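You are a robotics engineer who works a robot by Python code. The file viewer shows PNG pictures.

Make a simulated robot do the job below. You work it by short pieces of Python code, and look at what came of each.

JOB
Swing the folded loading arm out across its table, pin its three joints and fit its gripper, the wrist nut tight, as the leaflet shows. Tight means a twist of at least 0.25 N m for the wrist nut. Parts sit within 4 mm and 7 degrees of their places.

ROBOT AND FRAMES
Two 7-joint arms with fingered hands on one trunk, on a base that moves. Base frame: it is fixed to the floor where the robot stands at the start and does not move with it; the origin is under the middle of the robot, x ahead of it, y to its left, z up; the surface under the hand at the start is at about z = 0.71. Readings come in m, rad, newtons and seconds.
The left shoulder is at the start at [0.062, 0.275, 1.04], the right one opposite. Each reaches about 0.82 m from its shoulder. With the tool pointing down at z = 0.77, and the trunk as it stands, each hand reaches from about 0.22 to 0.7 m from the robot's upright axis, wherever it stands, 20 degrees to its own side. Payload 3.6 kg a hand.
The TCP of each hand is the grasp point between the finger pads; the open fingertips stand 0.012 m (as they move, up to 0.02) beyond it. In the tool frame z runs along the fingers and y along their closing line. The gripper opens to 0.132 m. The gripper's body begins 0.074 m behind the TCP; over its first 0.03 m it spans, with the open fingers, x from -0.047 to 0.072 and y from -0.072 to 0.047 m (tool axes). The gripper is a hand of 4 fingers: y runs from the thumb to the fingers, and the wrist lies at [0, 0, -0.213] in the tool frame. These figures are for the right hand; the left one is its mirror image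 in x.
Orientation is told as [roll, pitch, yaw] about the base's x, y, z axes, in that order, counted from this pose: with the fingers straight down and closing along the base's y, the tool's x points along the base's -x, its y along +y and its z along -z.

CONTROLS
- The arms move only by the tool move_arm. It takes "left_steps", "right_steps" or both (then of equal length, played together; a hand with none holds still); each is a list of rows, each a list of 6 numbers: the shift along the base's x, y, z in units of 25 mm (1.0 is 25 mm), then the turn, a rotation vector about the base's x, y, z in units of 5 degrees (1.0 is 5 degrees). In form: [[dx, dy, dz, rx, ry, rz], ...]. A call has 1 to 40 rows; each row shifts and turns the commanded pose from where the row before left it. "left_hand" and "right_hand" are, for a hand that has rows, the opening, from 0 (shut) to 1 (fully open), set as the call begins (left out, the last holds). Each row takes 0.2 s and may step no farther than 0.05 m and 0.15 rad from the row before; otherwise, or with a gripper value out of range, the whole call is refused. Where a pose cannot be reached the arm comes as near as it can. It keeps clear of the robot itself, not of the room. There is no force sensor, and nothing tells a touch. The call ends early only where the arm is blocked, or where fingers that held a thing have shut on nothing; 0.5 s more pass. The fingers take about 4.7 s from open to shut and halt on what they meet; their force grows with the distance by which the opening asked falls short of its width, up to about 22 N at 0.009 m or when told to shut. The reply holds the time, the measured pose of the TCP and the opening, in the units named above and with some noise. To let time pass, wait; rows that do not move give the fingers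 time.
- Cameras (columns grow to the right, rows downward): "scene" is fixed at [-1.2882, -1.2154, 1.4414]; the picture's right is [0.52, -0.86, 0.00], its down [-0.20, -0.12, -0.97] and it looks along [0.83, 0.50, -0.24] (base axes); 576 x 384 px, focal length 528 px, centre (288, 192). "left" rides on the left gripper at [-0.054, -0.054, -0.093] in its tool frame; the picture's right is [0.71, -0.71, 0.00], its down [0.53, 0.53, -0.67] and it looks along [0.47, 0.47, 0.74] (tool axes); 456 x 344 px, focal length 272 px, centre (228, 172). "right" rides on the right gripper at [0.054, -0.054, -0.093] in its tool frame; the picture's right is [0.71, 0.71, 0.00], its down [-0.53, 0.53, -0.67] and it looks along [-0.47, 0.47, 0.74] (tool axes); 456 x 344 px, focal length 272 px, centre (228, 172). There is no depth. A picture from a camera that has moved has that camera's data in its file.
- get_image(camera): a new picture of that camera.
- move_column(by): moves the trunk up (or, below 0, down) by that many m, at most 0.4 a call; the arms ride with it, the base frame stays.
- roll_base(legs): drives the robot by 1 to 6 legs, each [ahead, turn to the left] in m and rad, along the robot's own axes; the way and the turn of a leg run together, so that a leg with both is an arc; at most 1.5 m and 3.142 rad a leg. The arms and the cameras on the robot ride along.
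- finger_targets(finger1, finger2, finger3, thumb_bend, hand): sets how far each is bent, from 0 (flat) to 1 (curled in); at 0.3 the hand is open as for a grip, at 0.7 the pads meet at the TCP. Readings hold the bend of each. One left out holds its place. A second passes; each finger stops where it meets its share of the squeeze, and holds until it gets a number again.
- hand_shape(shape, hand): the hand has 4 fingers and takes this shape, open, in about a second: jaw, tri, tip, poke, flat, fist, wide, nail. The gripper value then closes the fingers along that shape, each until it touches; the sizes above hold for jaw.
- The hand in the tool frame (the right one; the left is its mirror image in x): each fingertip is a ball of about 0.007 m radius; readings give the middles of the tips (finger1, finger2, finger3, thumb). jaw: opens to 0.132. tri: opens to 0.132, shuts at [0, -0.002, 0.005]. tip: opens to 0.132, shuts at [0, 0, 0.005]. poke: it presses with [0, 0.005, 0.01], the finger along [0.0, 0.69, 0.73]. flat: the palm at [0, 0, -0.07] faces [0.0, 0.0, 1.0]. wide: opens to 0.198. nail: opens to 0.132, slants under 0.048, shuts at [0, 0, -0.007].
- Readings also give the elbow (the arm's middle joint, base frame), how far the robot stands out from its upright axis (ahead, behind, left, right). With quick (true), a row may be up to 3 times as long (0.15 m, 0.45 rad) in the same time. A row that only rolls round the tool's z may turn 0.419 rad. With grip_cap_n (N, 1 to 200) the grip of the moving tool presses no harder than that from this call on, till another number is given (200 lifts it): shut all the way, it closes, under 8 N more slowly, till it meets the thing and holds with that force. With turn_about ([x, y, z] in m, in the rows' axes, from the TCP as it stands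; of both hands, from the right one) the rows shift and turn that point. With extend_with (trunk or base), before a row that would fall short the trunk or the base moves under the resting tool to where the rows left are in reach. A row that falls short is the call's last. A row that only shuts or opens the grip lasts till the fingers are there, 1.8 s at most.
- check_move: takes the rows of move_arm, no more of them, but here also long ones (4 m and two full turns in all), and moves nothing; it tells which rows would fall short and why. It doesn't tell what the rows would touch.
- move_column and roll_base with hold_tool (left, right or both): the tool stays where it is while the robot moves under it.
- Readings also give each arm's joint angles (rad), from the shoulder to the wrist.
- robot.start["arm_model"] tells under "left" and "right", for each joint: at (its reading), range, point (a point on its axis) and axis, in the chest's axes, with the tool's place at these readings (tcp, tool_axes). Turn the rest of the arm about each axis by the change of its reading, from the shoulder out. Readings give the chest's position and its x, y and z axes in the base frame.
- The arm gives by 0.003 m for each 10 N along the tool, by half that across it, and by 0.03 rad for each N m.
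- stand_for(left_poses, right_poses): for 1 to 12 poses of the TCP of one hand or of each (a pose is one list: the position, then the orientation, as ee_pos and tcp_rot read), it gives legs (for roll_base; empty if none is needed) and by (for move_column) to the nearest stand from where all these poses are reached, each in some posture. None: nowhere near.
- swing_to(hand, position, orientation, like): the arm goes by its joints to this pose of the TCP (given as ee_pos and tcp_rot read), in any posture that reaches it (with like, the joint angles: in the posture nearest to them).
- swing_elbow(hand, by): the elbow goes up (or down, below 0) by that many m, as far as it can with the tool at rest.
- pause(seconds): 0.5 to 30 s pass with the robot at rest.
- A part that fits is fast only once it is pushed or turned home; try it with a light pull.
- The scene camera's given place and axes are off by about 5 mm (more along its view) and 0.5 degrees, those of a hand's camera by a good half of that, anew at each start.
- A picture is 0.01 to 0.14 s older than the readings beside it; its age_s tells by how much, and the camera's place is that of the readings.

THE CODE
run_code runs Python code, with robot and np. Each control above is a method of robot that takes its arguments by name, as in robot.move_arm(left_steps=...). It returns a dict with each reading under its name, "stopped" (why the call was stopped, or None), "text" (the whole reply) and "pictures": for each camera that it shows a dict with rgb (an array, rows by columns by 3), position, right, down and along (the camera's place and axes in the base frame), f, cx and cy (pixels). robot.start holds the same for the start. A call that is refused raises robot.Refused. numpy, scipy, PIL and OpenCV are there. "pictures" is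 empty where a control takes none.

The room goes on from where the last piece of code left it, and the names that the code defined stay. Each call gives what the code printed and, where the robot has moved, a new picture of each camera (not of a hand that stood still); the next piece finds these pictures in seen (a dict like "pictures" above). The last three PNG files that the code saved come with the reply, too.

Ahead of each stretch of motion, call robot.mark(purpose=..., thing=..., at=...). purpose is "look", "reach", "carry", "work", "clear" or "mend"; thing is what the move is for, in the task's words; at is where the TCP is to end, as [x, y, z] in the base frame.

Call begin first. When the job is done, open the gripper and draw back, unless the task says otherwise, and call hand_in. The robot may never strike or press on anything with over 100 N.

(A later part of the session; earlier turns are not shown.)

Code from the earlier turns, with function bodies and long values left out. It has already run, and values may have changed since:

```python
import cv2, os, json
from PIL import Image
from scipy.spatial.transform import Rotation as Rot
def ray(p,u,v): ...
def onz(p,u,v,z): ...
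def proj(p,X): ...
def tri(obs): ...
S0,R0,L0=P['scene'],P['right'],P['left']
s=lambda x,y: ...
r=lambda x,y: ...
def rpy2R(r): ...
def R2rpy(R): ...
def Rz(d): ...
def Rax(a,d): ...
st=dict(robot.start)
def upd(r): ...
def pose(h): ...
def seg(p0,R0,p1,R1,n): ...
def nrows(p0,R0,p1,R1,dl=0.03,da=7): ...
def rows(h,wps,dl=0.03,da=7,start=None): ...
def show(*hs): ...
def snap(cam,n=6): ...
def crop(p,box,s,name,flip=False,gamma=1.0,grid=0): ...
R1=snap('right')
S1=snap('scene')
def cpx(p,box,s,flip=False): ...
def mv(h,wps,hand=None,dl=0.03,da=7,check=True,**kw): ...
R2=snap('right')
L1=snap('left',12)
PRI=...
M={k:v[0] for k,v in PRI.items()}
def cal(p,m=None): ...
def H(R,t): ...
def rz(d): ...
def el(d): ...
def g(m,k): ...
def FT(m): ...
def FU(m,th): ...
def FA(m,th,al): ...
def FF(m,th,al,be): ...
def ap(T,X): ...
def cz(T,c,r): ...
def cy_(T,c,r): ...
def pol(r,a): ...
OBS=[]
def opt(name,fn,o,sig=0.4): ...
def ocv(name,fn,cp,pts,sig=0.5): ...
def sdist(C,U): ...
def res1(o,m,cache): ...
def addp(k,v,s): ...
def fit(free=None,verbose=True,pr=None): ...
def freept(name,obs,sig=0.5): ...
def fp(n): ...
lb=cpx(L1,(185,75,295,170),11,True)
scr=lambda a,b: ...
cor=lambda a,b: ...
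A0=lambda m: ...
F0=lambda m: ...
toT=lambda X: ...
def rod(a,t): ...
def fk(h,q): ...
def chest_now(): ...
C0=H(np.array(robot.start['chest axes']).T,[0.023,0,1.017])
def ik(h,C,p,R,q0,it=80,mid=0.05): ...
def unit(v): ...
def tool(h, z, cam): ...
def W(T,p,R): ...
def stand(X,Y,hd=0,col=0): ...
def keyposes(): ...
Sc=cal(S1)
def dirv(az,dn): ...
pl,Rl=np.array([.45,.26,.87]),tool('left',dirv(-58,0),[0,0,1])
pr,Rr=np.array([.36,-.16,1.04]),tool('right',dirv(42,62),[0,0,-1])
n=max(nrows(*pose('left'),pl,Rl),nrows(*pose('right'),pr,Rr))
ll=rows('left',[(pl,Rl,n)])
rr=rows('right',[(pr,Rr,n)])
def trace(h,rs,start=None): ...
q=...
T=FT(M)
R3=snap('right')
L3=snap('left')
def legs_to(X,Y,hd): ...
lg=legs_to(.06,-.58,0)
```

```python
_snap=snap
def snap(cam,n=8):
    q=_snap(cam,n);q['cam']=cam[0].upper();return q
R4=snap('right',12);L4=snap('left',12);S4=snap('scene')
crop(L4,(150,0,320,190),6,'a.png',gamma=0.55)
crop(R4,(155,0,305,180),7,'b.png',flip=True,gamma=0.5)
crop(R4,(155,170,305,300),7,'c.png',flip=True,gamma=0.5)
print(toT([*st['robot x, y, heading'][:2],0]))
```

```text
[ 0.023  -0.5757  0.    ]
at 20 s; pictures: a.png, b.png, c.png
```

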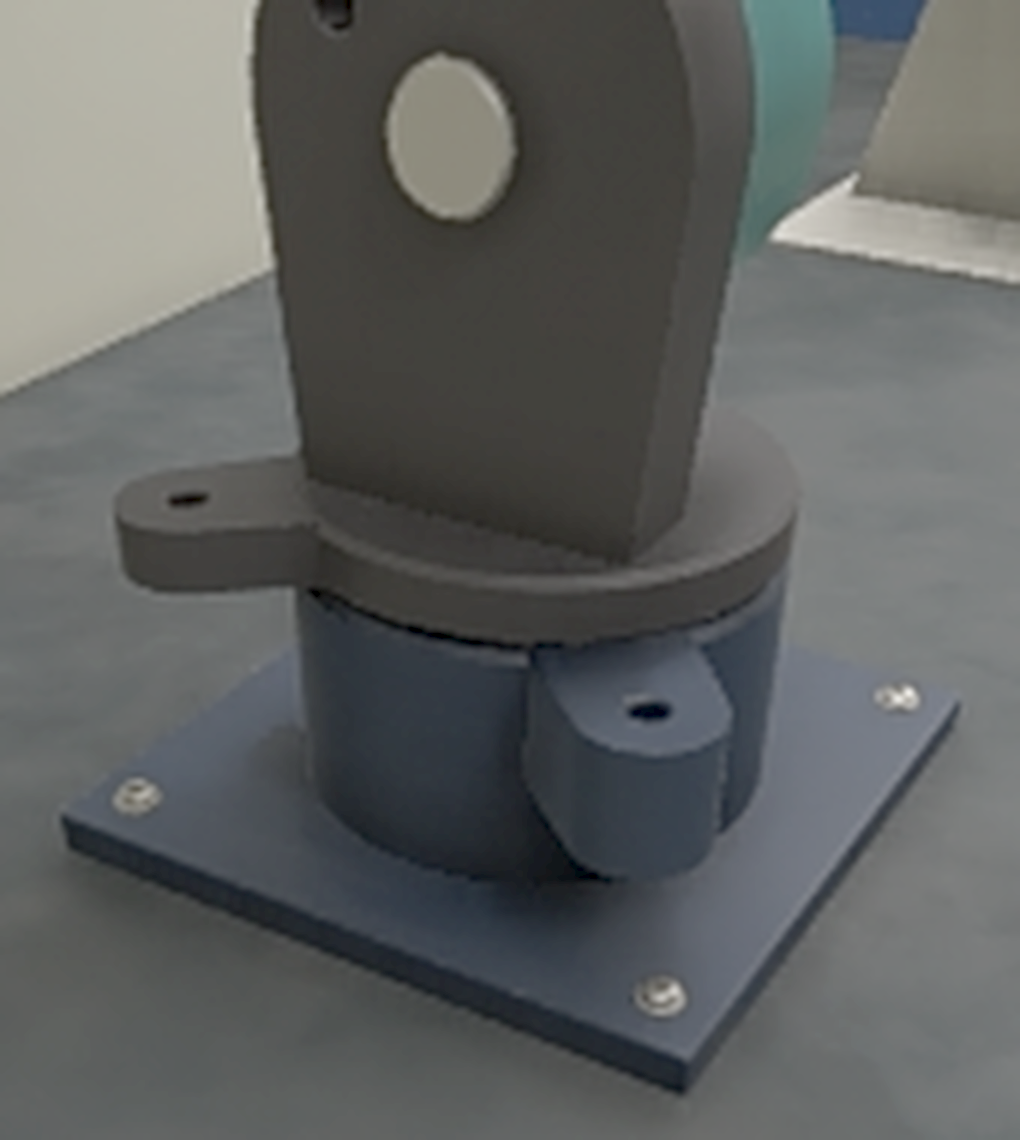

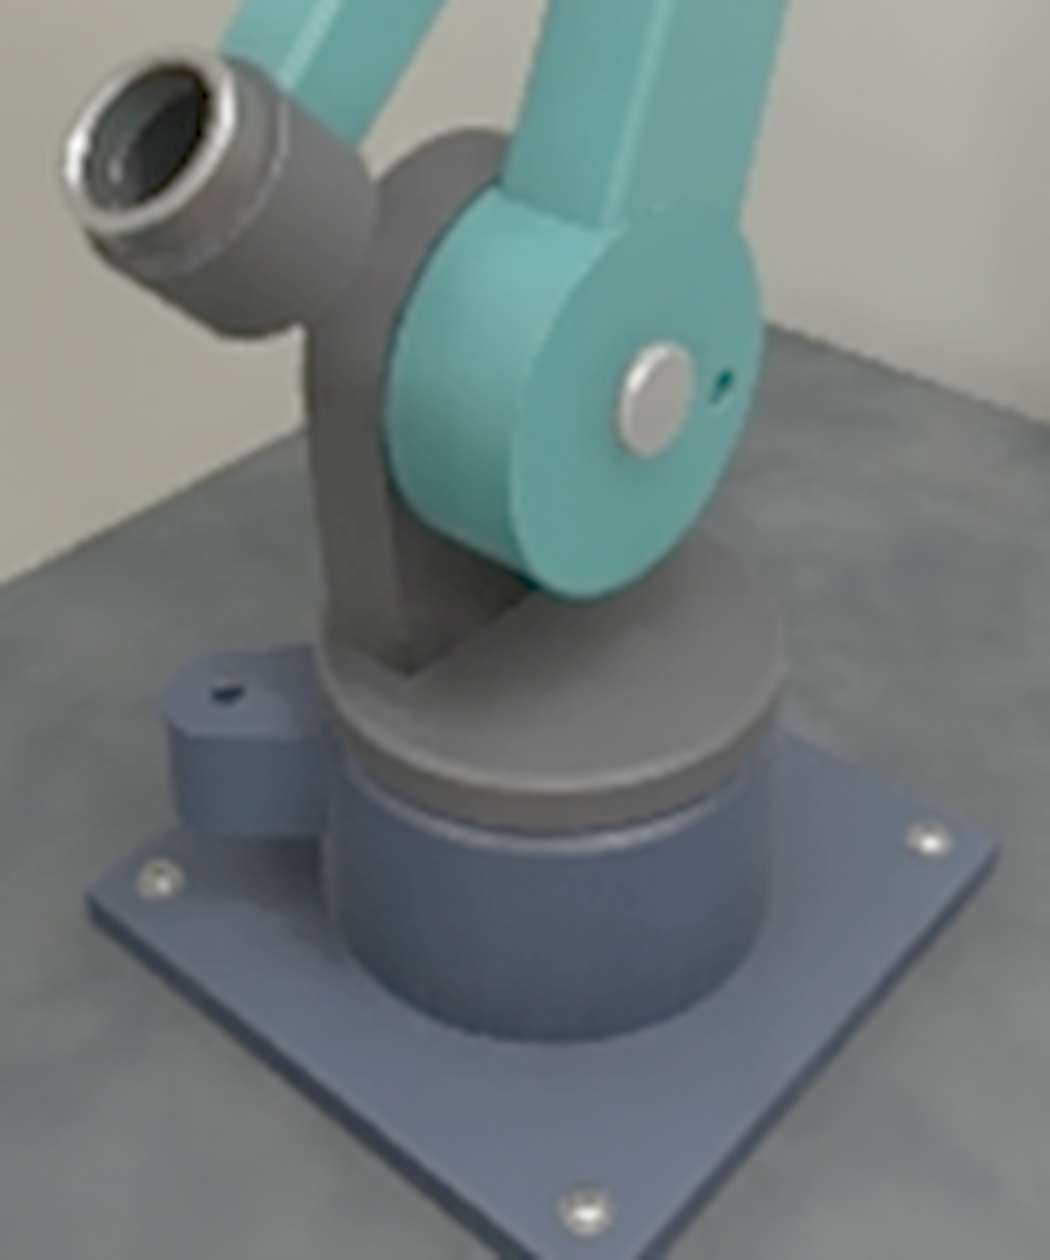

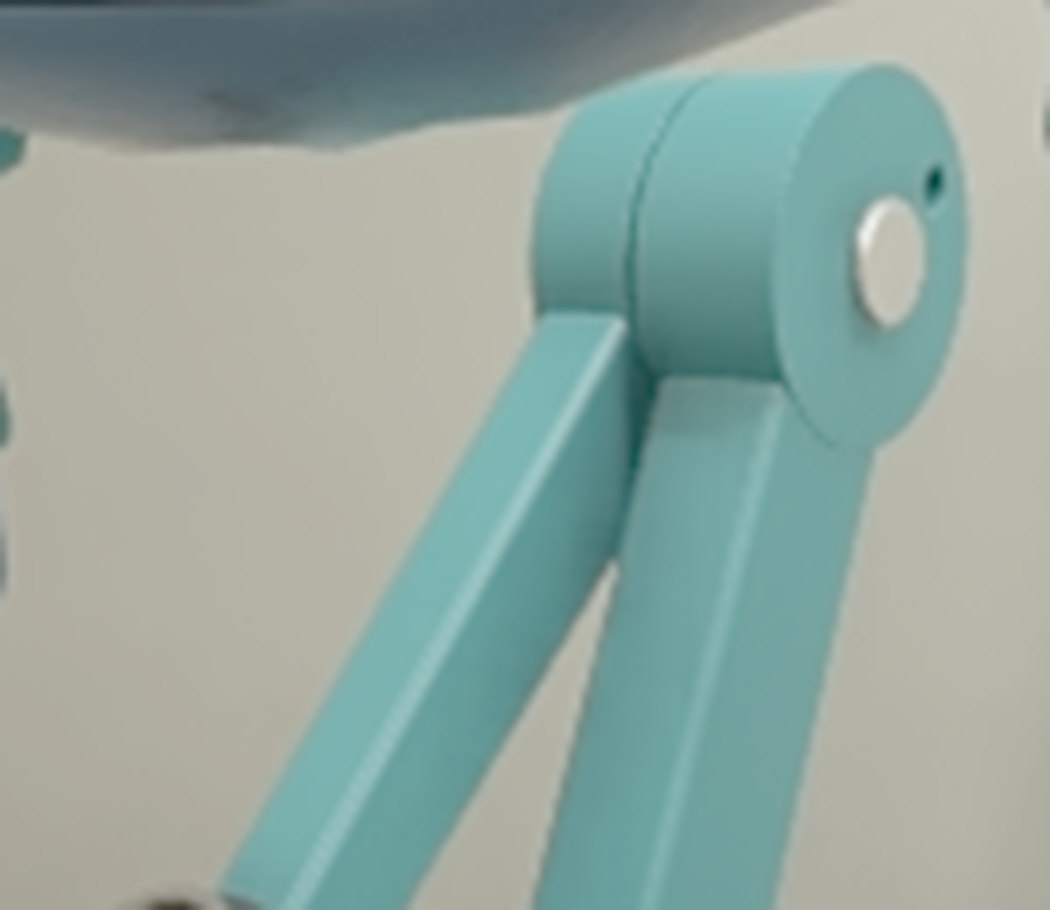

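```python
l4=cpx(L4,(150,0,320,190),6);r4=cpx(R4,(155,0,305,180),7,True);r4b=cpx(R4,(155,170,305,300),7,True);r3=cpx(R3,(0,0,456,344),2);l3=cpx(L3,(0,0,456,344),2)
for p in(R0,R1,R2,R3,L0,L1,L3):p['stand']='o0'
addp('o0x',0,.005);addp('o0y',0,.005);addp('o0a',0,.5)
_cal=cal
def cal(p,m=None):
    m=m or M;q=_cal(p,m)
    if 'stand' in p:
        k=p['stand'];R=rz(m[k+'a']);c=np.array([.75,.2,0]);q['position']=R@(q['position']-c)+c+[m[k+'x'],m[k+'y'],0]
        for a in('right','down','along'):q[a]=R@q[a]
    return q
addp('alf',55,10);addp('rcap',.012,.003);addp('rb',.024,.004);addp('hb',.016,.008);addp('hb2',-.016,.008);addp('rlug',.014,.003);addp('hsc',.001,.001)
scr=lambda a,b:(lambda m:ap(FT(m),[a*m['hs'],b*m['hs'],m['zp']+m['hsc']]))
OBS[:]=[(o[0],o[1],scr(1 if o[0][2]=='+' else -1,1 if o[0][3]=='+' else -1),*o[3:]) if o[0] in('sc+-','sc++','sc--') else o for o in OBS]
lug=lambda m:ap(FT(m),[m['lx'],m['ly'],m['zc']])
tlug=lambda th:(lambda m:ap(FU(m,th),[m['lx'],m['ly'],m['zt']]))
def xz(x,y,r,a): u,w=pol(r,a);return [x+u,y,w]
shole=lambda m:ap(A0(m),xz(0,m['y2'],m['hsr'],m['hsa']));ehole=lambda m:ap(A0(m),xz(m['L1'],m['y2'],m['her'],m['hea']))
scap=lambda m:ap(A0(m),[0,m['y2']+m['cap'],0]);ecap=lambda m:ap(A0(m),[m['L1'],m['y2']+m['cap'],0])
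chole=lambda th:(lambda m:ap(FA(m,th,'alf'),xz(0,m['yc'],m['hsr'],m['hsa'])))
fcap=lambda th:(lambda m:ap(FU(m,th),[0,m['yc']-m['cap'],m['zs']]))
opt('sc-+',scr(-1,1),l4(136,795));opt('sc--',scr(-1,-1),l4(660,997));opt('sc+-',scr(1,-1),l4(897,696))
opt('co-+',cor(-1,1),l4(60,815));opt('co--',cor(-1,-1),l4(688,1064));opt('co+-',cor(1,-1),l4(961,699))
addp('ztab',.71,.005);opt('cob--',lambda m:ap(FT(m),[-m['hp'],-m['hp'],m['ztab']]),l4(684,1097))
opt('lug',lug,l4(650,710),.25);opt('tlug',tlug('th0'),l4(189,497),.25);opt('fcap',fcap('th0'),l4(451,137),.25);opt('chole',chole('th0'),l4(333,7),.6)
ocv('colbot',lambda m:cz(FT(m),[0,0,m['zp']],m['rc']),l4,[(330,815),(400,857),(480,878)])
ocv('disctop',lambda m:cz(FT(m),[0,0,m['zt']],m['rc']),l4,[(400,568),(480,585),(560,588),(660,576),(760,537)])
opt('sc+-',scr(1,-1),r4(586,1210));opt('sc++',scr(1,1),r4(929,840));opt('sc--',scr(-1,-1),r4(160,880));opt('co++',cor(1,1),r4(1001,843));opt('co--',cor(-1,-1),r4(85,896))
opt('lug',lug,r4(227,690));opt('shole',shole,r4(722,388));opt('scap',scap,r4(660,401));opt('ecap',ecap,r4b(892,261));opt('ehole',ehole,r4b(935,185))
ocv('colbot',lambda m:cz(FT(m),[0,0,m['zp']],m['rc']),r4,[(360,960),(450,1023),(555,1044),(660,1025),(740,968)])
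ocv('disctop',lambda m:cz(FT(m),[0,0,m['zt']],m['rc']),r4,[(350,715),(440,770),(550,790),(660,773),(750,720)])
ocv('shub2',lambda m:cy_(A0(m),[0,m['y2'],0],m['rs']),r4,[(580,272),(535,362),(513,460),(524,555),(580,600),(650,574),(720,485),(763,330),(752,250)])
ocv('shub1',lambda m:cy_(A0(m),[0,m['y1'],0],m['rs']),r4,[(465,208),(420,275),(392,360),(390,440),(415,508)])
ocv('ehub2',lambda m:cy_(A0(m),[m['L1'],m['y2'],0],m['re']),r4b,[(885,63),(820,105),(783,200),(775,300),(797,405),(900,428),(947,345),(968,230),(950,122)])
ocv('ehub1',lambda m:cy_(A0(m),[m['L1'],m['y1']-.0005,0],m['re']),r4b,[(700,84),(668,116),(643,175),(631,260),(636,340)])
ocv('ehub0',lambda m:cy_(A0(m),[m['L1'],m['y0'],0],m['re']),r4b,[(565,125),(540,190),(531,260)])
ocv('sock',lambda m:cz(F0(m),[m['L2'],m['yk'],m['hk']],m['rk']),r4,[(180,46),(115,76),(70,140),(66,190),(115,234),(175,212),(222,155),(238,100),(220,57)])
ocv('sockb',lambda m:cz(F0(m),[m['L2'],m['yk'],m['hb']],m['rb']),r4,[(150,277),(200,263),(250,212),(280,150),(285,110)])
ocv('sockb',lambda m:cz(F0(m),[m['L2'],m['yk'],m['hb']],m['rb']),lb,[(200,418),(260,395),(320,343),(370,260),(383,200)])
ocv('sockb2',lambda m:cz(F0(m),[m['L2'],m['yk'],m['hb2']],m['rb']),r4,[(245,340),(290,327),(378,200)])
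ocv('sockb2',lambda m:cz(F0(m),[m['L2'],m['yk'],m['hb2']],m['rb']),lb,[(330,513),(400,490),(507,320)])
opt('sc+-',scr(1,-1),r3(495,216),.6);opt('sc++',scr(1,1),r3(396,245.5),.6);opt('scap',scap,r3(458.5,352),.6);opt('ecap',ecap,r3(402,531),.6);opt('shole',shole,r3(440,349),.6);opt('ehole',ehole,r3(388,546.5),.6)
def fpt(n): return lambda m:np.array([m[f'_{n}{i}'] for i in range(3)])
opt('nut',fpt('nut'),r3(517.5,122.5),.6);opt('nut',fpt('nut'),l3(489,290),.6)
fit()
```

```text
cx 0.7537±0.0009; cy 0.2170±0.0005; psi -109.4544±0.1470; zp 0.7220±0.0007; hs 0.0708±0.0002; hp 0.0840±0.0003; rc 0.0568±0.0003; zc 0.7809±0.0006; zt 0.7964±0.0006; lx -0.0566±0.0004; ly -0.0560±0.0004; zs 0.8710±0.0005; y0 -0.0365±0.0007; y1 -0.0082±0.0005; y2 0.0281±0.0004; rs 0.0463±0.0003; re 0.0396±0.0004; L1 0.2198±0.0007; L2 0.2098±0.0011; yc -0.0359±0.0010; cap 0.0036±0.0004; hsr 0.0316±0.0006; hsa 89.3190±1.0133; her 0.0277±0.0008; hea 35.0611±1.3916; rk 0.0202±0.0004; hk 0.0296±0.0036; yk -0.0225±0.0041; th0 -89.5820±0.3766; al0 110.0420±0.2393; be0 -45.2031±0.7957; Lt0 0.0000±0.0014; Lr0 0.1255±0.1334; Lt1 0.0021±0.0011; Lr1 0.2842±0.1523; Lt2 -0.0033±0.0011; Lr2 -0.1551±0.0957; Rt0 0.0002±0.0010; Rr0 -0.1298±0.1062; Rt1 0.0040±0.0011; Rr1 0.0579±0.1342; Rt2 0.0007±0.0007; Rr2 0.1115±0.0860; St0 -0.0005±0.0062; Sr0 -0.7919±0.1463; St1 -0.0007±0.0060; Sr1 0.3368±0.1541; St2 0.0003±0.0059; Sr2 0.0074±0.2513; o0x -0.0005±0.0009; o0y 0.0008±0.0007; o0a -0.1945±0.1810; alf 58.4663±1.6126; rcap 0.0120±0.0030; rb 0.0246±0.0011; hb 0.0192±0.0037; hb2 -0.0135±0.0040; rlug 0.0140±0.0030; hsc 0.0022±0.0004; ztab 0.7123±0.0010
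sc+-/L 0.18 | sc++/L 0.17 | sc--/L 0.16 | sc+-/R 0.18 | sc++/R 0.12 | sc--/R 0.15 | co++/L 0.21 | co--/L 0.30 | co++/R 0.92 | co++/S 0.16 | colbot/L 0.41 | coltop/L 0.11 | disctop/L 0.31 | lug/L 0.30 | shub2/L 0.25 | shub1/L 0.19 | scap/L 0.16 | shole/L 0.02 | ehub2/L 0.23 | ehub1/L 0.11 | ehub0/L 0.13 | ecap/L 0.14 | ecap/S 0.15 | ehole/L 0.08 | ehole/S 0.09 | sock/L 0.25 | pin1/S 0.14 | pin1/R 0.05 | pin2/S 0.06 | pin2/R 0.22 | pin2/R 0.14 | pin3/S 0.09 | pin3/R 0.27 | pin3/R 0.19 | stud/S 0.15 | stud/R 0.21 | stud/R 0.18 | nut/S 0.43 | nut/R 0.16 | n8/R 0.14 | n8/R 0.08 | n8/S 0.25 | n7/R 0.29 | n7/R 0.27 | n7/S 0.18 | lnut/R 0.17 | lnut/R 0.15 | lnut/S 0.03 | lcap/R 0.08 | lcap/R 0.07 | n9/R 0.34 | n9/S 0.07 | n9/R 0.38 | sc-+/L 0.11 | sc--/L 0.12 | sc+-/L 0.35 | co-+/L 0.19 | co--/L 0.20 | co+-/L 0.35 | cob--/L 0.11 | lug/L 0.14 | tlug/L 0.63 | fcap/L 0.02 | chole/L 0.05 | colbot/L 0.54 | disctop/L 0.48 | sc+-/R 0.15 | sc++/R 0.14 | sc--/R 0.07 | co++/R 0.20 | co--/R 0.53 | lug/R 0.28 | shole/R 0.11 | scap/R 0.10 | ecap/R 0.03 | ehole/R 0.14 | colbot/R 0.46 | disctop/R 0.33 | shub2/R 0.41 | shub1/R 0.29 | ehub2/R 0.26 | ehub1/R 0.20 | ehub0/R 0.07 | sock/R 0.18 | sockb/R 0.28 | sockb/L 0.20 | sockb2/R 0.30 | sockb2/L 0.06 | sc+-/R 0.14 | sc++/R 0.57 | scap/R 0.43 | ecap/R 0.54 | shole/R 0.32 | ehole/R 0.58 | nut/R 0.11 | nut/L 0.13
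at 20 s; pictures: none, as the robot has not moved
```

```python
PRI['yk']=(-.0223,.0005)
PRI['o0x']=(0,.0005);PRI['o0y']=(0,.0005);PRI['o0a']=(0,.05)
fit(verbose=False,pr=['cx','cy','psi','th0','al0','be0','hk','hb','hb2','L2','zs'])
Rs=tool('right',[0,0,-1],[1,0,0])
def sockpose(th,h): return W(FF(M,th,'al0','be0'),[M['L2'],M['yk'],h],Rs)
def mark(pu,th,p): robot.mark(purpose=pu,thing=th,at=[float(x) for x in p])
pg,Rg=sockpose(M['th0'],.016);pp,_=sockpose(M['th0'],.06);pq,_=sockpose(M['th0'],.10)
print(toT(pose('right')[0]),toT(pq),toT(pg))
arc=[sockpose(t,.016) for t in np.linspace(-90,0,10)[1:]]
print(robot.check_move(right_steps=rows('right',[(pq,Rg,1),(pg,Rg,1)]+[(p,R,1) for p,R in arc]))['text'])
mark('reach','loading arm',pg)
mv('right',[(pq,Rg),(pp,Rg,2)],hand=0.64)
R5=snap('right')
def overlay(p,curves,box,s,name,flip=False,gamma=.6,pts=()):
    x0,y0,x1,y1=box;c=cv2.resize(np.ascontiguousarray(p['rgb'][y0:y1,x0:x1]),None,fx=s,fy=s,interpolation=cv2.INTER_LANCZOS4)
    c=np.ascontiguousarray((255*(c/255.)**gamma).astype(np.uint8));q=cal(p)
    for C in curves:
        for u in ((proj(q,C)-[x0,y0])*s)[::(4 if len(C)>100 else 1)]:
            if np.abs(u).max()<5000: cv2.circle(c,(int(u[0]),int(u[1])),1,(255,255,0),-1)
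    for X in pts:
        u=(proj(q,X)-[x0,y0])*s;cv2.drawMarker(c,(int(u[0]),int(u[1])),(255,0,255),cv2.MARKER_CROSS,14,1)
    if flip:c=c[::-1,::-1]
    Image.fromarray(np.ascontiguousarray(c)).save(name)
overlay(R5,[cz(F0(M),[M['L2'],M['yk'],M['hk']],M['rk']),cz(F0(M),[M['L2'],M['yk'],M['hb']],M['rb']),cz(F0(M),[M['L2'],M['yk'],M['hb2']],M['rb'])],(100,0,356,280),4,'a.png',flip=True)
```

```text
cx 0.7533±0.0008; cy 0.2170±0.0004; psi -109.3838±0.1365; zs 0.8711±0.0004; L2 0.2097±0.0008; hk 0.0297±0.0028; th0 -89.5516±0.3712; al0 110.0607±0.2337; be0 -45.1773±0.7402; hb 0.0192±0.0032; hb2 -0.0135±0.0032
[ 0.1849 -0.2167  1.0404] [-0.0212 -0.1436  0.9992] [-0.0217 -0.084   0.94  ]
every row is in reach
right fingertips at the last pose, as now bent (base frame): [[0.646, 0.132, 0.899], [0.669, 0.199, 0.972], [0.765, 0.165, 0.972], [0.742, 0.097, 0.899]]
t 22.6 stopped None
right [0.6521, 0.2752, 0.9704] [ 35.8 -30.3 -74. ] w 0.0855 bend [0.45, 0.45, 0.45, 0.45] q [2.18, 0.443, -1.501, 1.85, 1.257, -1.48, 1.117] elb [0.4375, 0.0551, 1.1941]
at 23 s; pictures: scene, right, a.png
```

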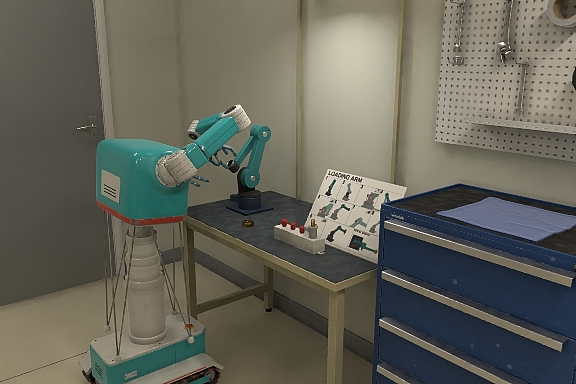

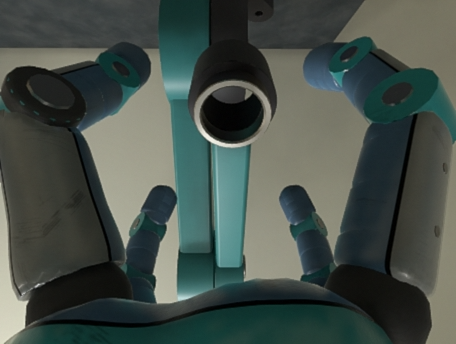

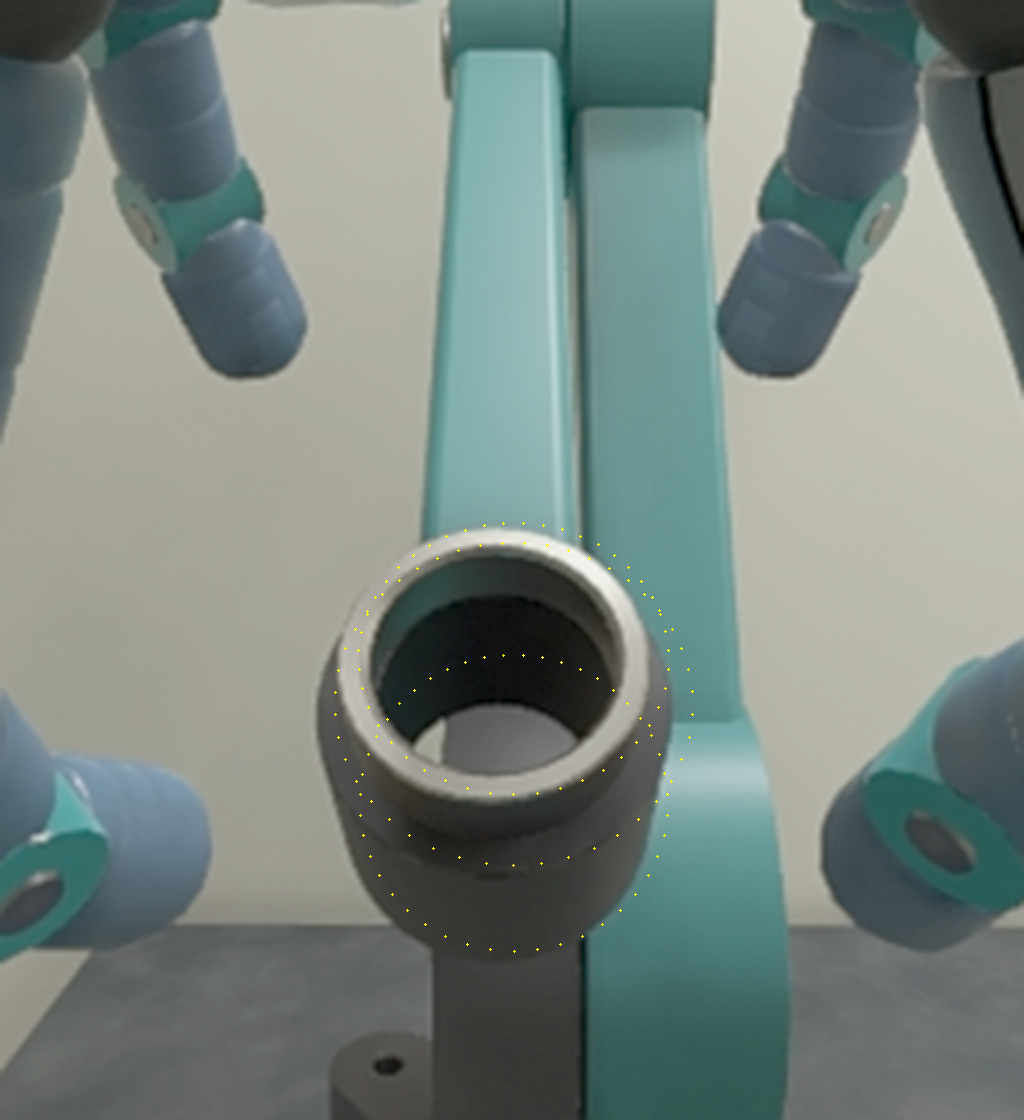

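```python
r5=cpx(R5,(100,0,356,280),4,True)
PRI['yk']=(-.023,.003);addp('rki',.016,.003)
ocv('sock',lambda m:cz(F0(m),[m['L2'],m['yk'],m['hk']],m['rk']),r5,[(497,527),(420,546),(362,598),(337,665),(360,745),(420,790),(495,803),(570,788),(630,740),(651,670),(630,595),(575,545)])
ocv('socki',lambda m:cz(F0(m),[m['L2'],m['yk'],m['hk']],m['rki']),r5,[(497,557),(430,575),(388,615),(371,668),(390,727),(435,762),(497,776),(560,760),(605,722),(622,668),(603,610),(560,573)])
ocv('sockb',lambda m:cz(F0(m),[m['L2'],m['yk'],m['hb']],m['rb']),r5,[(317,710),(672,710),(495,876),(400,851),(590,851),(333,640),(658,640)])
ocv('sockb2',lambda m:cz(F0(m),[m['L2'],m['yk'],m['hb2']],m['rb']),r5,[(380,905),(430,943),(500,960),(580,935),(625,893)])
opt('tlug',tlug('th0'),r5(388,1066),.3)
ocv('ehub1',lambda m:cy_(A0(m),[m['L1'],m['y1']-.0005,0],m['re']),r5,[(568,30),(567,80)])
ocv('shub1',lambda m:cy_(A0(m),[0,m['y1'],0],m['rs']),r5,[(583,1000),(583,1080)])
CAMP=[f'{c}{k}{i}' for c in 'LR' for k in 'tr' for i in range(3)]
fit(verbose=False,pr=['cx','cy','psi','th0','al0','be0','hk','hb','hb2','L2','zs','yk','rk','rki','rb','lx','ly']+CAMP)
def rep(p):
    c={};print(' | '.join(f'{o[0]} {np.round(res1(o,M,c),2) if o[1]=="p" else round(float(np.sqrt(np.mean(res1(o,M,c)**2))),2)}' for o in OBS if o[3] is p))
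rep(R5);rep(L4)
# tool pose from the camera data
def camtool(p):
    sg=1 if p['cam']=='R' else -1
    A=np.stack([p['right'],p['down'],p['along']],1);return A,p['position']
A,c=camtool(R5);p,R=pose('right');print(R.T@A,R.T@(c-p))
A,c=camtool(L4);p,R=pose('left');print(R.T@A,R.T@(c-p))
```

```text
cx 0.7542±0.0006; cy 0.2166±0.0004; psi -109.3648±0.1285; lx -0.0568±0.0004; ly -0.0564±0.0003; zs 0.8710±0.0004; L2 0.2095±0.0006; rk 0.0207±0.0001; hk 0.0283±0.0015; yk -0.0237±0.0006; th0 -89.9682±0.2249; al0 109.8431±0.1646; be0 -45.3516±0.3676; Lt0 -0.0002±0.0011; Lr0 0.1349±0.1264; Lt1 0.0023±0.0010; Lr1 0.2851±0.1269; Lt2 -0.0040±0.0009; Lr2 -0.1747±0.0795; Rt0 -0.0008±0.0007; Rr0 -0.0196±0.0675; Rt1 0.0050±0.0007; Rr1 0.1257±0.1069; Rt2 0.0005±0.0007; Rr2 0.0464±0.0643; rb 0.0249±0.0002; hb 0.0180±0.0015; hb2 -0.0148±0.0012; rki 0.0165±0.0001
sock 0.63 | socki 0.57 | sockb 0.46 | sockb2 0.24 | tlug [-0.37 -0.32] | ehub1 0.44 | shub1 0.56
sc-+ [-0.1   0.23] | sc-- [ 0.05 -0.13] | sc+- [0.2  0.28] | co-+ [-0.2  -0.22] | co-- [ 0.18 -0.23] | co+- [ 0.03 -0.46] | cob-- [0.1  0.03] | lug [-0.04 -0.07] | tlug [-0.55  0.65] | fcap [0.01 0.07] | chole [0.19 0.06] | colbot 0.55 | disctop 0.52
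[[ 0.7078 -0.5241 -0.4737]
 [ 0.7064  0.5264  0.4733]
 [ 0.0012 -0.6694  0.7428]] [ 0.0555 -0.055  -0.0926]
[[ 0.7077  0.5269  0.4705]
 [-0.7065  0.525   0.4748]
 [ 0.0032 -0.6684  0.7438]] [-0.0544 -0.0559 -0.092 ]
at 23 s; pictures: none, as the robot has not moved
```

```python
print(seen['right']['position'],R5['position'],seen['right']['along'],R5['along'])
print('cmd',pp,np.degrees(R2rpy(Rg)))
A,c=camtool(R5);print(Rg.T@A,Rg.T@(c-pp))
for p,pos,rot in((R0,robot.start['right_ee_pos'],robot.start['right_tcp_rot']),(L0,robot.start['left_ee_pos'],robot.start['left_tcp_rot'])):
    A,c=camtool(p);R=rpy2R(rot);print(R.T@A,R.T@(c-pos))
for c_ in 'LR': addp(c_+'f',0,.01);addp(c_+'k',0,.03)
_cal2=cal
def cal(p,m=None):
    m=m or M;q=_cal2(p,m);c=p['cam']
    if c!='S': q['f']=p['f']*(1+m[c+'f']);q['k']=m[c+'k']
    return q
def proj(p,X):
    d=np.array(X)-p['position']; z=d@p['along'];a=(d@p['right'])/z;b=(d@p['down'])/z;k=1+p.get('k',0)*np.minimum(a*a+b*b,2)
    return np.stack([p['cx']+p['f']*a*k,p['cy']+p['f']*b*k],-1)
fit(verbose=False,pr=['cx','cy','psi','th0','al0','be0','hk','hb','hb2','L2','zs','yk','rk','rki','rb','lx','ly','Lf','Lk','Rf','Rk']+CAMP)
rep(R5);rep(L4)
for o in OBS:
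    if o[3] is R5: print(o[0],np.round(res1(o,M,{}),2))
```

```text
[0.538  0.3148 0.9796] [0.538  0.3148 0.9796] [ 0.9447 -0.3253 -0.0432] [ 0.9447 -0.3253 -0.0432]
cmd [0.6517 0.2754 0.971 ] [ 35.4317 -30.1022 -73.7548]
[[ 0.707  -0.522  -0.4772]
 [ 0.7072  0.5233  0.4755]
 [ 0.0014 -0.6735  0.7391]] [ 0.0559 -0.0554 -0.0914]
[[ 0.7075 -0.5262 -0.4716]
 [ 0.7067  0.5266  0.4727]
 [-0.0004 -0.6677  0.7444]] [ 0.0549 -0.0544 -0.093 ]
[[ 0.7074  0.5266  0.4714]
 [-0.7069  0.5258  0.4731]
 [ 0.0013 -0.668   0.7443]] [-0.0556 -0.0536 -0.0918]
cx 0.7542±0.0006; cy 0.2167±0.0004; psi -109.3641±0.1296; lx -0.0567±0.0004; ly -0.0564±0.0003; zs 0.8709±0.0005; L2 0.2095±0.0006; rk 0.0207±0.0001; hk 0.0283±0.0015; yk -0.0238±0.0006; th0 -89.9117±0.2330; al0 109.8694±0.1692; be0 -45.3364±0.3702; Lt0 -0.0002±0.0011; Lr0 0.1153±0.1444; Lt1 0.0020±0.0012; Lr1 0.2958±0.1290; Lt2 -0.0030±0.0020; Lr2 -0.1813±0.0805; Rt0 -0.0008±0.0007; Rr0 -0.0364±0.0714; Rt1 0.0049±0.0007; Rr1 0.1340±0.1079; Rt2 0.0007±0.0013; Rr2 0.0395±0.0654; rb 0.0249±0.0002; hb 0.0180±0.0015; hb2 -0.0149±0.0012; rki 0.0165±0.0001; Lf -0.0024±0.0047; Lk 0.0011±0.0100; Rf 0.0014±0.0027; Rk -0.0081±0.0084
sock 0.63 | socki 0.56 | sockb 0.46 | sockb2 0.24 | tlug [-0.39 -0.25] | ehub1 0.46 | shub1 0.58
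sc-+ [-0.12  0.24] | sc-- [ 0.06 -0.09] | sc+- [0.2 0.3] | co-+ [-0.2  -0.22] | co-- [ 0.19 -0.18] | co+- [ 0.01 -0.44] | cob-- [0.11 0.04] | lug [-0.02 -0.07] | tlug [-0.52  0.66] | fcap [-0.    0.03] | chole [0.16 0.04] | colbot 0.56 | disctop 0.52
sock [ 1.    0.61 -0.07  0.3   0.48 -0.43 -1.21 -0.48  0.23 -0.22  0.33  0.99]
socki [-0.6  -0.77 -0.79 -0.21  0.25  0.06  0.37  0.5   0.9   0.56 -0.25 -0.67]
sockb [-0.09 -0.95  0.15 -0.03  0.14  0.72 -0.  ]
sockb2 [ 0.04  0.01  0.45 -0.12 -0.25]
tlug [-0.39 -0.25]
ehub1 [0.5  0.42]
shub1 [-0.67 -0.48]
at 23 s; pictures: none, as the robot has not moved
```

```python
for c_ in 'LR':
    for k in 'fk': PRI.pop(c_+k);M[c_+k]=0
for i in range(3):
    upd(robot.pause(seconds=0.5));p=robot.get_image(camera='right')['pictures']['right']
    A=np.stack([p['right'],p['down'],p['along']],1);pp_,R=pose('right')
    print(st['time'],st['right_ee_pos'],st['right_tcp_rot'],p['position'],p['along'],R.T@(p['position']-pp_),st['right_fingertips'])
```

```text
23.1 [0.6517, 0.2755, 0.9706] [0.624, -0.528, -1.289] [0.5376 0.315  0.9798] [ 0.9451 -0.3241 -0.0435] [ 0.0555 -0.0549 -0.0926] [[0.0492, 0.0, 0.0061], [0.0, 0.0488, 0.006], [-0.0484, 0.0004, 0.0056], [0.0001, -0.0489, 0.0065]]
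23.6 [0.6526, 0.2764, 0.9701] [0.624, -0.526, -1.289] [0.5377 0.3142 0.9798] [ 0.9453 -0.3233 -0.0433] [ 0.0542 -0.0561 -0.093 ] [[0.0492, 0.0, 0.0061], [0.0, 0.0488, 0.006], [-0.0484, 0.0004, 0.0056], [0.0001, -0.0489, 0.0065]]
24.1 [0.6526, 0.2764, 0.9701] [0.624, -0.528, -1.289] [0.5377 0.3142 0.9798] [ 0.9453 -0.3232 -0.0432] [ 0.0541 -0.056  -0.0931] [[0.0492, 0.0, 0.0061], [0.0, 0.0488, 0.006], [-0.0484, 0.0004, 0.0056], [0.0001, -0.0489, 0.0065]]
at 24 s; pictures: scene
```

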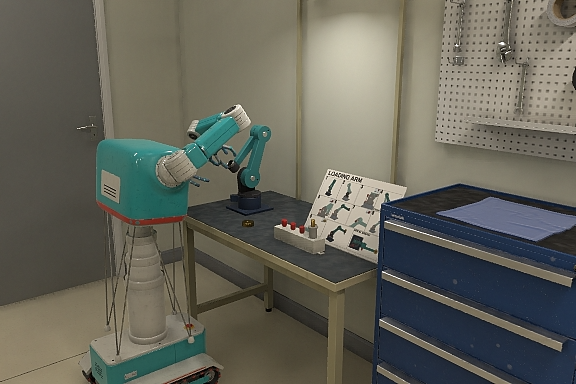

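```python
R5b=snap('right')
def shift(a,b,box):
    x0,y0,x1,y1=box;ga=cv2.cvtColor(a['rgb'],cv2.COLOR_RGB2GRAY).astype(np.float32);gb=cv2.cvtColor(b['rgb'],cv2.COLOR_RGB2GRAY).astype(np.float32)
    w=np.array([[1,0,x0],[0,1,y0]],np.float32)
    cc,w=cv2.findTransformECC(ga[y0:y1,x0:x1].copy(),gb,w,cv2.MOTION_TRANSLATION,(3,100,1e-6),None,3);return w[:,2]-[x0,y0]
Xs=ap(F0(M),[M['L2'],M['yk'],M['hk']]);Xe=ap(A0(M),[M['L1']-.03,0,-.02])
print('socket img',shift(R5,R5b,(185,70,280,150)),'pred',proj(cal(R5b),Xs)-proj(cal(R5),Xs))
print('elbow img',shift(R5,R5b,(172,235,252,275)),'pred',proj(cal(R5b),Xe)-proj(cal(R5),Xe))
print('lug img',shift(R5,R5b,(250,3,280,30)),'pred',proj(cal(R5b),tlug('th0')(M))-proj(cal(R5),tlug('th0')(M)))
print(R5b['position'],R5b['along'],R5b['right'],R5['right'])
```

```text
socket img [-0.9909 -0.387 ] pred [ 0.5943 -0.3648]
elbow img [-0.7444 -0.5917] pred [ 0.2062 -0.2034]
lug img [-0.8943 -0.0447] pred [-0.2327 -0.1718]
[0.5377 0.3142 0.9798] [ 0.9453 -0.3232 -0.0432] [0.3236 0.9462 0.0007] [ 0.3255  0.9455 -0.0009]
at 24 s; pictures: none, as the robot has not moved
```

```python
PICS={}
def reg(p,name):
    p['id']=name;PICS[name]=p
    for i in range(3): addp(f'_{name}t{i}',0,.0005);addp(f'_{name}r{i}',0,.04)
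    return p
for nm in('R0','R1','R2','R3','R4','R5','L1','L3','L4'): reg(globals()[nm],nm)
def cal(p,m=None):
    m=m or M;q=_cal(p,m)
    if 'id' in p:
        k=p['id'];q['position']=q['position']+[m[f'_{k}t{i}'] for i in range(3)]
        w=np.radians([m[f'_{k}r{i}'] for i in range(3)]);R=np.eye(3)+np.array([[0,-w[2],w[1]],[w[2],0,-w[0]],[-w[1],w[0],0]])
        for a in('right','down','along'):q[a]=R@q[a]
    return q
for k in('o0x','o0y','o0a'):PRI.pop(k)
class Spy(dict):
    def __getitem__(s_,k): s_.used.add(k);return dict.__getitem__(s_,k)
def fit(pr=None,iters=6,verbose=False):
    ks=list(PRI);ix={k:i for i,k in enumerate(ks)};sg=np.array([PRI[k][1] for k in ks]);mu=np.array([PRI[k][0] for k in ks]);deps=[]
    for o in OBS:
        sp=Spy(M);sp.used=set();res1(o,sp,{});deps.append([k for k in sp.used if k in ix])
    for it in range(iters):
        x=(np.array([M[k] for k in ks])-mu)/sg;Hh=np.eye(len(ks));gr=x.copy();c0={};cs={}
        for o,dp in zip(OBS,deps):
            r0=res1(o,M,c0)/o[5];w=(1+(r0/2)**2)**-.5;J=np.zeros((len(r0),len(dp)))
            for j,k in enumerate(dp):
                v=M[k];M[k]=v+1e-4*PRI[k][1];J[:,j]=(res1(o,M,cs.setdefault(k,{}))/o[5]-r0)/1e-4;M[k]=v
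            I=[ix[k] for k in dp];Hh[np.ix_(I,I)]+=J.T@(J*w[:,None]);gr[I]+=J.T@(w*r0)
        dx=-np.linalg.solve(Hh,gr)
        for k,v in zip(ks,mu+(x+dx)*sg):M[k]=float(v)
        if np.abs(dx).max()<2e-3:break
    global COV,KIX;COV=np.linalg.inv(Hh)*np.outer(sg,sg);KIX=ix;sd=np.sqrt(np.diag(COV))
    print('; '.join(f'{k} {M[k]:.4f}±{sd[ix[k]]:.4f}' for k in (pr if pr is not None else [k for k in ks if k[0]!='_'])))
def unc(fn):
    sp=Spy(M);sp.used=set();v0=np.atleast_1d(fn(sp));dp=[k for k in sp.used if k in KIX];J=[]
    for k in dp:
        v=M[k];h=1e-4*PRI[k][1];M[k]=v+h;J.append((np.atleast_1d(fn(M))-v0)/h);M[k]=v
    J=np.array(J).T;I=[KIX[k] for k in dp];return v0,np.sqrt(np.diag(J@COV[np.ix_(I,I)]@J.T))
fit(pr=['cx','cy','psi','th0','al0','be0','hk','hb','hb2','L2','zs','yk','rk','rki','rb','lx','ly']+CAMP);rep(L4)
a_=np.radians(41.9);q_=np.sqrt(.5)
ACAM={'R':np.array([[q_,q_,0],[-q_*np.cos(a_),q_*np.cos(a_),-np.sin(a_)],[-q_*np.sin(a_),q_*np.sin(a_),np.cos(a_)]]).T,'L':np.array([[q_,-q_,0],[q_*np.cos(a_),q_*np.cos(a_),-np.sin(a_)],[q_*np.sin(a_),q_*np.sin(a_),np.cos(a_)]]).T}
TCAM={'R':np.array([.0544,-.0544,-.0927]),'L':np.array([-.0544,-.0544,-.0927])}
def TT(p,m=None):
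    m=m or M;A=np.stack([p['right'],p['down'],p['along']],1);U,_,Vt=np.linalg.svd(A);A=U@Vt;c=p['position']
    if 'id' in p:
        k=p['id'];c=c+[m[f'_{k}t{i}'] for i in range(3)];w=np.radians([m[f'_{k}r{i}'] for i in range(3)]);A=(np.eye(3)+np.array([[0,-w[2],w[1]],[w[2],0,-w[0]],[-w[1],w[0],0]]))@A
    R=A@ACAM[p['cam']].T;return H(R,c-R@TCAM[p['cam']])
pg,Rg=sockpose(M['th0'],.015)
mv('right',[(pg,Rg,4)])
Z=[[0.]*6]
upd(robot.move_arm(right_steps=Z,right_hand=0.0,grip_cap_n=15));show('right');print(st['right_fingertips'])
```

```text
cx 0.7544±0.0009; cy 0.2163±0.0006; psi -109.2855±0.1306; th0 -90.0801±0.2178; al0 109.7097±0.1719; be0 -45.4258±0.3582; hk 0.0283±0.0014; hb 0.0180±0.0014; hb2 -0.0148±0.0012; L2 0.2094±0.0006; zs 0.8707±0.0006; yk -0.0236±0.0006; rk 0.0207±0.0001; rki 0.0165±0.0001; rb 0.0249±0.0002; lx -0.0568±0.0004; ly -0.0563±0.0003; Lt0 0.0004±0.0012; Lt1 0.0019±0.0011; Lt2 -0.0035±0.0011; Lr0 0.1102±0.1262; Lr1 0.2338±0.1237; Lr2 -0.2412±0.0900; Rt0 -0.0003±0.0008; Rt1 0.0043±0.0009; Rt2 0.0008±0.0008; Rr0 -0.0761±0.0862; Rr1 0.0799±0.1088; Rr2 -0.0107±0.0745
sc-+ [-0.04  0.18] | sc-- [ 0.06 -0.13] | sc+- [0.24 0.29] | co-+ [-0.14 -0.29] | co-- [ 0.19 -0.23] | co+- [ 0.08 -0.47] | cob-- [0.1  0.03] | lug [-0.11 -0.07] | tlug [-0.45  0.54] | fcap [0.01 0.07] | chole [0.25 0.08] | colbot 0.53 | disctop 0.52
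t 25.4 stopped None
right [0.6825, 0.2646, 0.9399] [ 35.6 -30.3 -74.3] w 0.0855 bend [0.45, 0.45, 0.45, 0.45] q [2.108, 0.417, -1.555, 1.777, 1.18, -1.424, 1.091] elb [0.4468, 0.0521, 1.1695]
t 27.7 stopped None
right [0.6832, 0.2649, 0.9379] [ 35.6 -30.3 -74.2] w 0.0412 bend [0.56, 0.56, 0.58, 0.58] q [2.108, 0.417, -1.555, 1.773, 1.178, -1.422, 1.087] elb [0.4517, 0.0544, 1.1707]
[[0.0299, 0.0008, 0.0049], [-0.0001, 0.0302, 0.0052], [-0.0263, -0.0002, 0.0054], [-0.0003, -0.0251, 0.0053]]
at 28 s; pictures: scene, right
```

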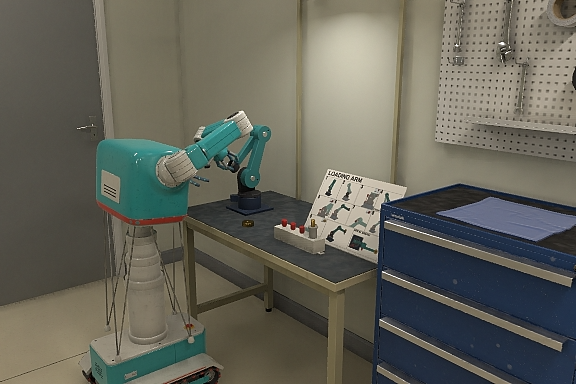

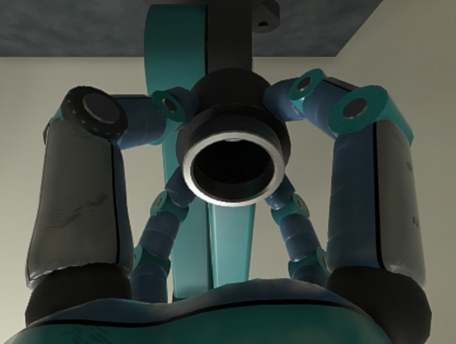

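```python
R6=snap('right')
def arc_rows(h,center,axis,ang,n,start=None,ease=True):
    p0,R0_=start or pose(h);ts=np.linspace(0,1,n+1)[1:]
    if ease: ts=ts-0.6*np.sin(2*np.pi*ts)/(2*np.pi)
    w=[(center+Rax(axis,ang*t)@(p0-center),Rax(axis,ang*t)@R0_,1) for t in ts]
    return rows(h,w,start=(p0,R0_)),w[-1][0]
def best(h,p):
    Tt=TT(p);a,R=pose(h);return (a+Tt[:3,3])/2,Tt[:3,:3]
print(pose('right')[0],TT(R6)[:3,3])
rs,pe=arc_rows('right',np.array([M['cx'],M['cy'],0]),[0,0,1],87,22,start=best('right',R6))
c=robot.check_move(right_steps=rs)['text'];print(c)
assert c.startswith('every')
mark('work','loading arm',pe)
upd(robot.move_arm(right_steps=rs));show('right');print(st['right_fingertips'],pe)
L7=snap('left',10);R7=snap('right')
crop(L7,(150,0,320,190),6,'a.png',gamma=0.55)
```

```text
[0.6832 0.2649 0.9379] [0.6831 0.2645 0.9383]
every row is in reach
right fingertips at the last pose, as now bent (base frame): [[0.679, 0.146, 0.921], [0.689, 0.174, 0.951], [0.726, 0.157, 0.949], [0.715, 0.133, 0.923]]
t 32.6 stopped None
right [0.7019, 0.1499, 0.9396] [ 35.6 -30.   12.1] w 0.0414 bend [0.56, 0.56, 0.58, 0.58] q [1.639, 0.909, -1.285, 1.471, 2.222, -0.979, -1.546] elb [0.3789, -0.1199, 1.0776]
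[[0.0303, 0.0, 0.0043], [-0.0001, 0.0302, 0.0052], [-0.0262, -0.0006, 0.0048], [-0.0003, -0.0251, 0.0053]] [0.7024 0.1477 0.9381]
at 33 s; pictures: scene, right, a.png
```

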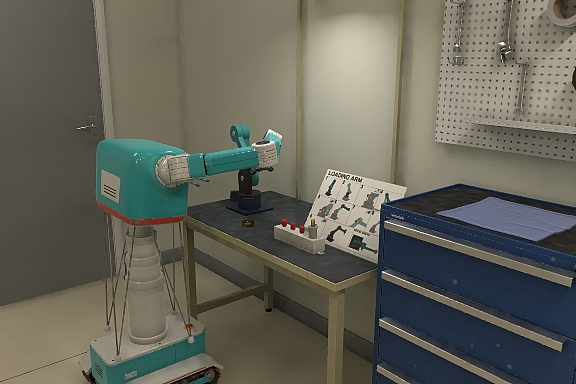

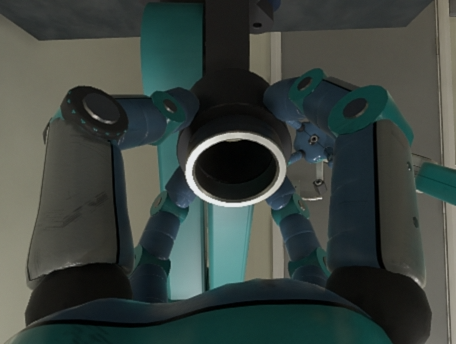

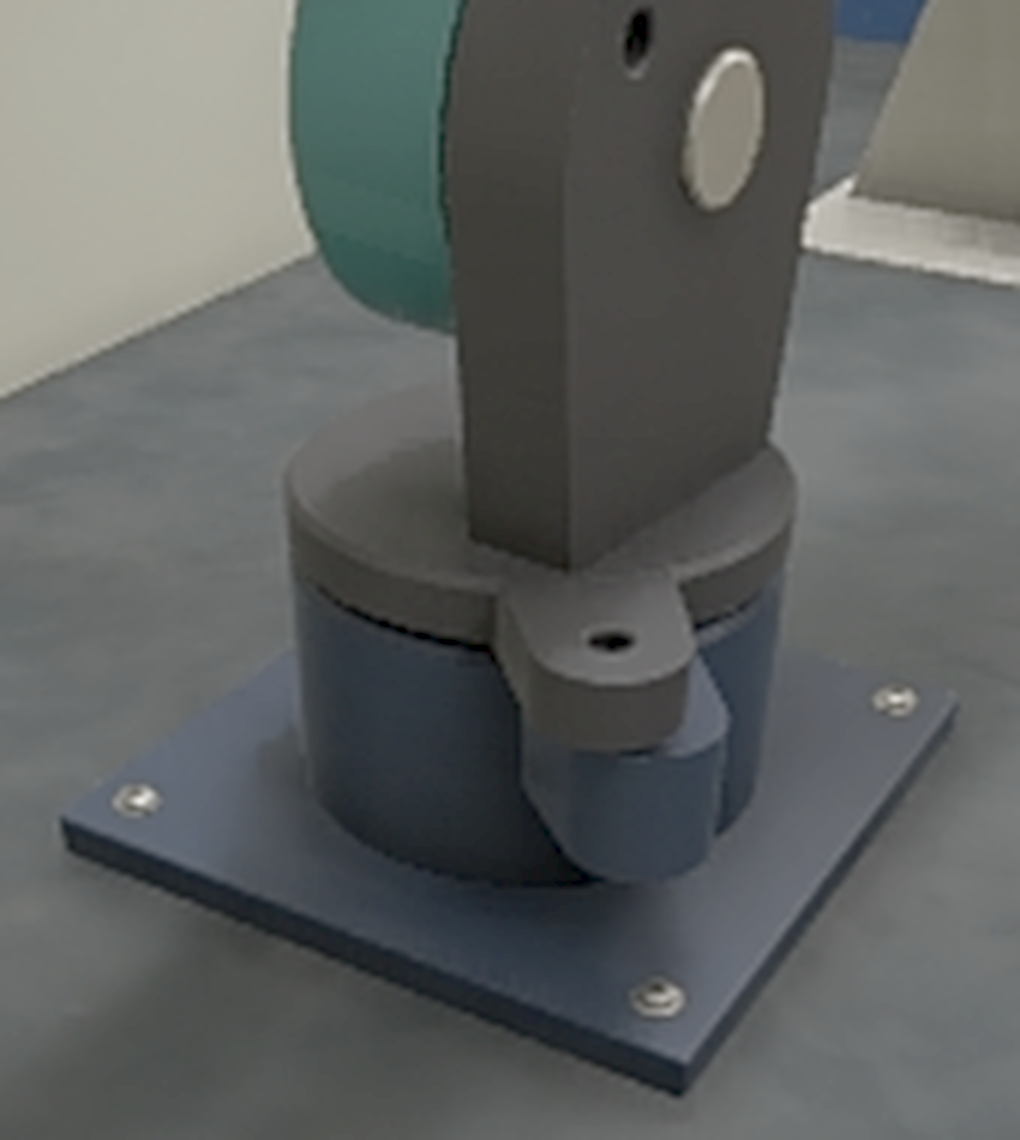

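```python
reg(L7,'L7');l7=cpx(L7,(150,0,320,190),6);addp('th7',-4,10)
def blob(p,u,v,r=5,dark=True,ch=None):
    im=p['rgb'].astype(float);im=im.mean(2) if ch is None else im[...,ch]
    for it in range(3):
        Y,X=np.mgrid[0:im.shape[0],0:im.shape[1]]+.5;d=np.hypot(X-u,Y-v);bg=np.median(im[(d>r)&(d<r+1.5)])
        w=(bg-im if dark else im-bg)*(d<=r);w=np.clip(w/w.max(),0.2,0.8)-0.2;u,v=(w*X).sum()/w.sum(),(w*Y).sum()/w.sum()
    return p,u,v
def track(a,b,u,v,r=7,guess=(0,0)):
    x0,y0=int(u-r),int(v-r);ga=cv2.cvtColor(a['rgb'],cv2.COLOR_RGB2GRAY).astype(np.float32);gb=cv2.cvtColor(b['rgb'],cv2.COLOR_RGB2GRAY).astype(np.float32)
    w=np.array([[1,0,x0+guess[0]],[0,1,y0+guess[1]]],np.float32)
    cc,w=cv2.findTransformECC(ga[y0:y0+2*r+1,x0:x0+2*r+1].copy(),gb,w,cv2.MOTION_TRANSLATION,(3,100,1e-6),None,3);return b,u+w[0,2]-x0,v+w[1,2]-y0
def copyobs(a,b,names):
    for o in list(OBS):
        if o[3] is a and o[0] in names: t=track(a,b,*o[4]);opt(o[0],o[2],t,o[5])
FIX=['sc-+','sc--','sc+-','co-+','co--','co+-','cob--']
copyobs(L4,L7,FIX)
print(blob(*l4(650,710))[1:],l4(650,710)[1:],blob(*l7(610,640))[1:],l7(610,640)[1:],blob(*l4(189,497))[1:],l4(189,497)[1:],shift(L4,L7,(232,128,280,186)))
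opt('tlug',tlug('th7'),blob(*l7(610,640)),.2);opt('fcap',fcap('th7'),l7(728,130),.3);opt('chole',chole('th7'),l7(638,43),.3)
ocv('disctop',lambda m:cz(FT(m),[0,0,m['zt']],m['rc']),l7,[(300,525),(360,565),(440,585),(720,560),(780,520)])
fit(pr=['cx','cy','psi','th0','th7','alf','hsr','hsa','yc','lx','ly']+CAMP);rep(L7);rep(L4)
print(unc(lambda m:m['alf']+m['hsa']))
print(np.degrees(R2rpy(TT(R7)[:3,:3]))-np.degrees(R2rpy(TT(R6)[:3,:3])))
```

```text
(np.float64(258.30061245321536), np.float64(118.53844845185436)) (258.3333333333333, 118.33333333333333) (np.float64(251.80095071576875), np.float64(106.81963719812042)) (251.66666666666669, 106.66666666666667) (np.float64(181.42817204301076), np.float64(83.33698924731183)) (181.5, 82.83333333333333) [-0.2099  0.4771]
cx 0.7543±0.0009; cy 0.2164±0.0006; psi -109.2894±0.1194; th0 -90.0469±0.2053; th7 -5.6390±0.3070; alf 57.1837±1.0887; hsr 0.0318±0.0005; hsa 89.6399±0.9503; yc -0.0354±0.0004; lx -0.0566±0.0003; ly -0.0561±0.0003; Lt0 0.0004±0.0011; Lt1 0.0017±0.0010; Lt2 -0.0034±0.0011; Lr0 0.1345±0.1132; Lr1 0.2077±0.0983; Lr2 -0.1910±0.0817; Rt0 -0.0006±0.0008; Rt1 0.0042±0.0009; Rt2 0.0009±0.0008; Rr0 -0.0568±0.0844; Rr1 0.1071±0.1051; Rr2 0.0153±0.0724
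sc-+ [-0.32  0.29] | sc-- [-0.29 -0.44] | sc+- [0.39 0.25] | co-+ [-0.24 -0.05] | co-- [-0.02 -0.3 ] | co+- [-0.34 -0.21] | cob-- [-0.22 -0.17] | tlug [0.02 0.3 ] | fcap [-0.2  -0.04] | chole [0.09 0.14] | disctop 1.01
sc-+ [0.04 0.29] | sc-- [ 0.1 -0.1] | sc+- [0.23 0.3 ] | co-+ [-0.16 -0.16] | co-- [ 0.27 -0.13] | co+- [ 0.15 -0.47] | cob-- [0.18 0.18] | lug [-0.15 -0.13] | tlug [-0.25  0.53] | fcap [-0.1   0.12] | chole [ 0.26 -0.47] | colbot 0.62 | disctop 0.51
(array([146.8235]), array([0.6551]))
[ 0.0183  0.1478 86.3681]
at 33 s; pictures: none, as the robot has not moved
```

```python
rs,pe=arc_rows('right',np.array([M['cx'],M['cy'],0]),[0,0,1],5.2,5,start=best('right',R7))
mark('work','loading arm',pe)
upd(robot.move_arm(right_steps=rs));show('right')
def meas_turret(name,guess):
    L=reg(snap('left',10),'L'+name);addp('th'+name,guess,10);copyobs(L4,L,FIX)
    u,v=proj(cal(L),tlug(guess)(M));b=blob(L,u,v);opt('tlug',tlug('th'+name),b,.2)
    fit(pr=['th'+name]);print(b[1:],proj(cal(L),tlug(0.)(M)),shift(L4,L,(232,140,280,186)))
    crop(L,(225,80,290,155),14,'a.png',gamma=0.5);return L
L8=meas_turret('8',-0.5)
```

```text
t 34.1 stopped None
right [0.7075, 0.1437, 0.9387] [ 35.5 -29.7  17.4] w 0.0416 bend [0.56, 0.56, 0.58, 0.58] q [1.623, 0.852, -1.246, 1.346, 2.264, -1.096, -1.686] elb [0.3954, -0.1083, 1.0679]
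th8 -0.3716±0.3183
(np.float64(258.14645072363885), np.float64(106.38953431131239)) [258.5902 106.445 ] [-0.2195  0.4456]
at 34 s; pictures: scene, right, a.png
```

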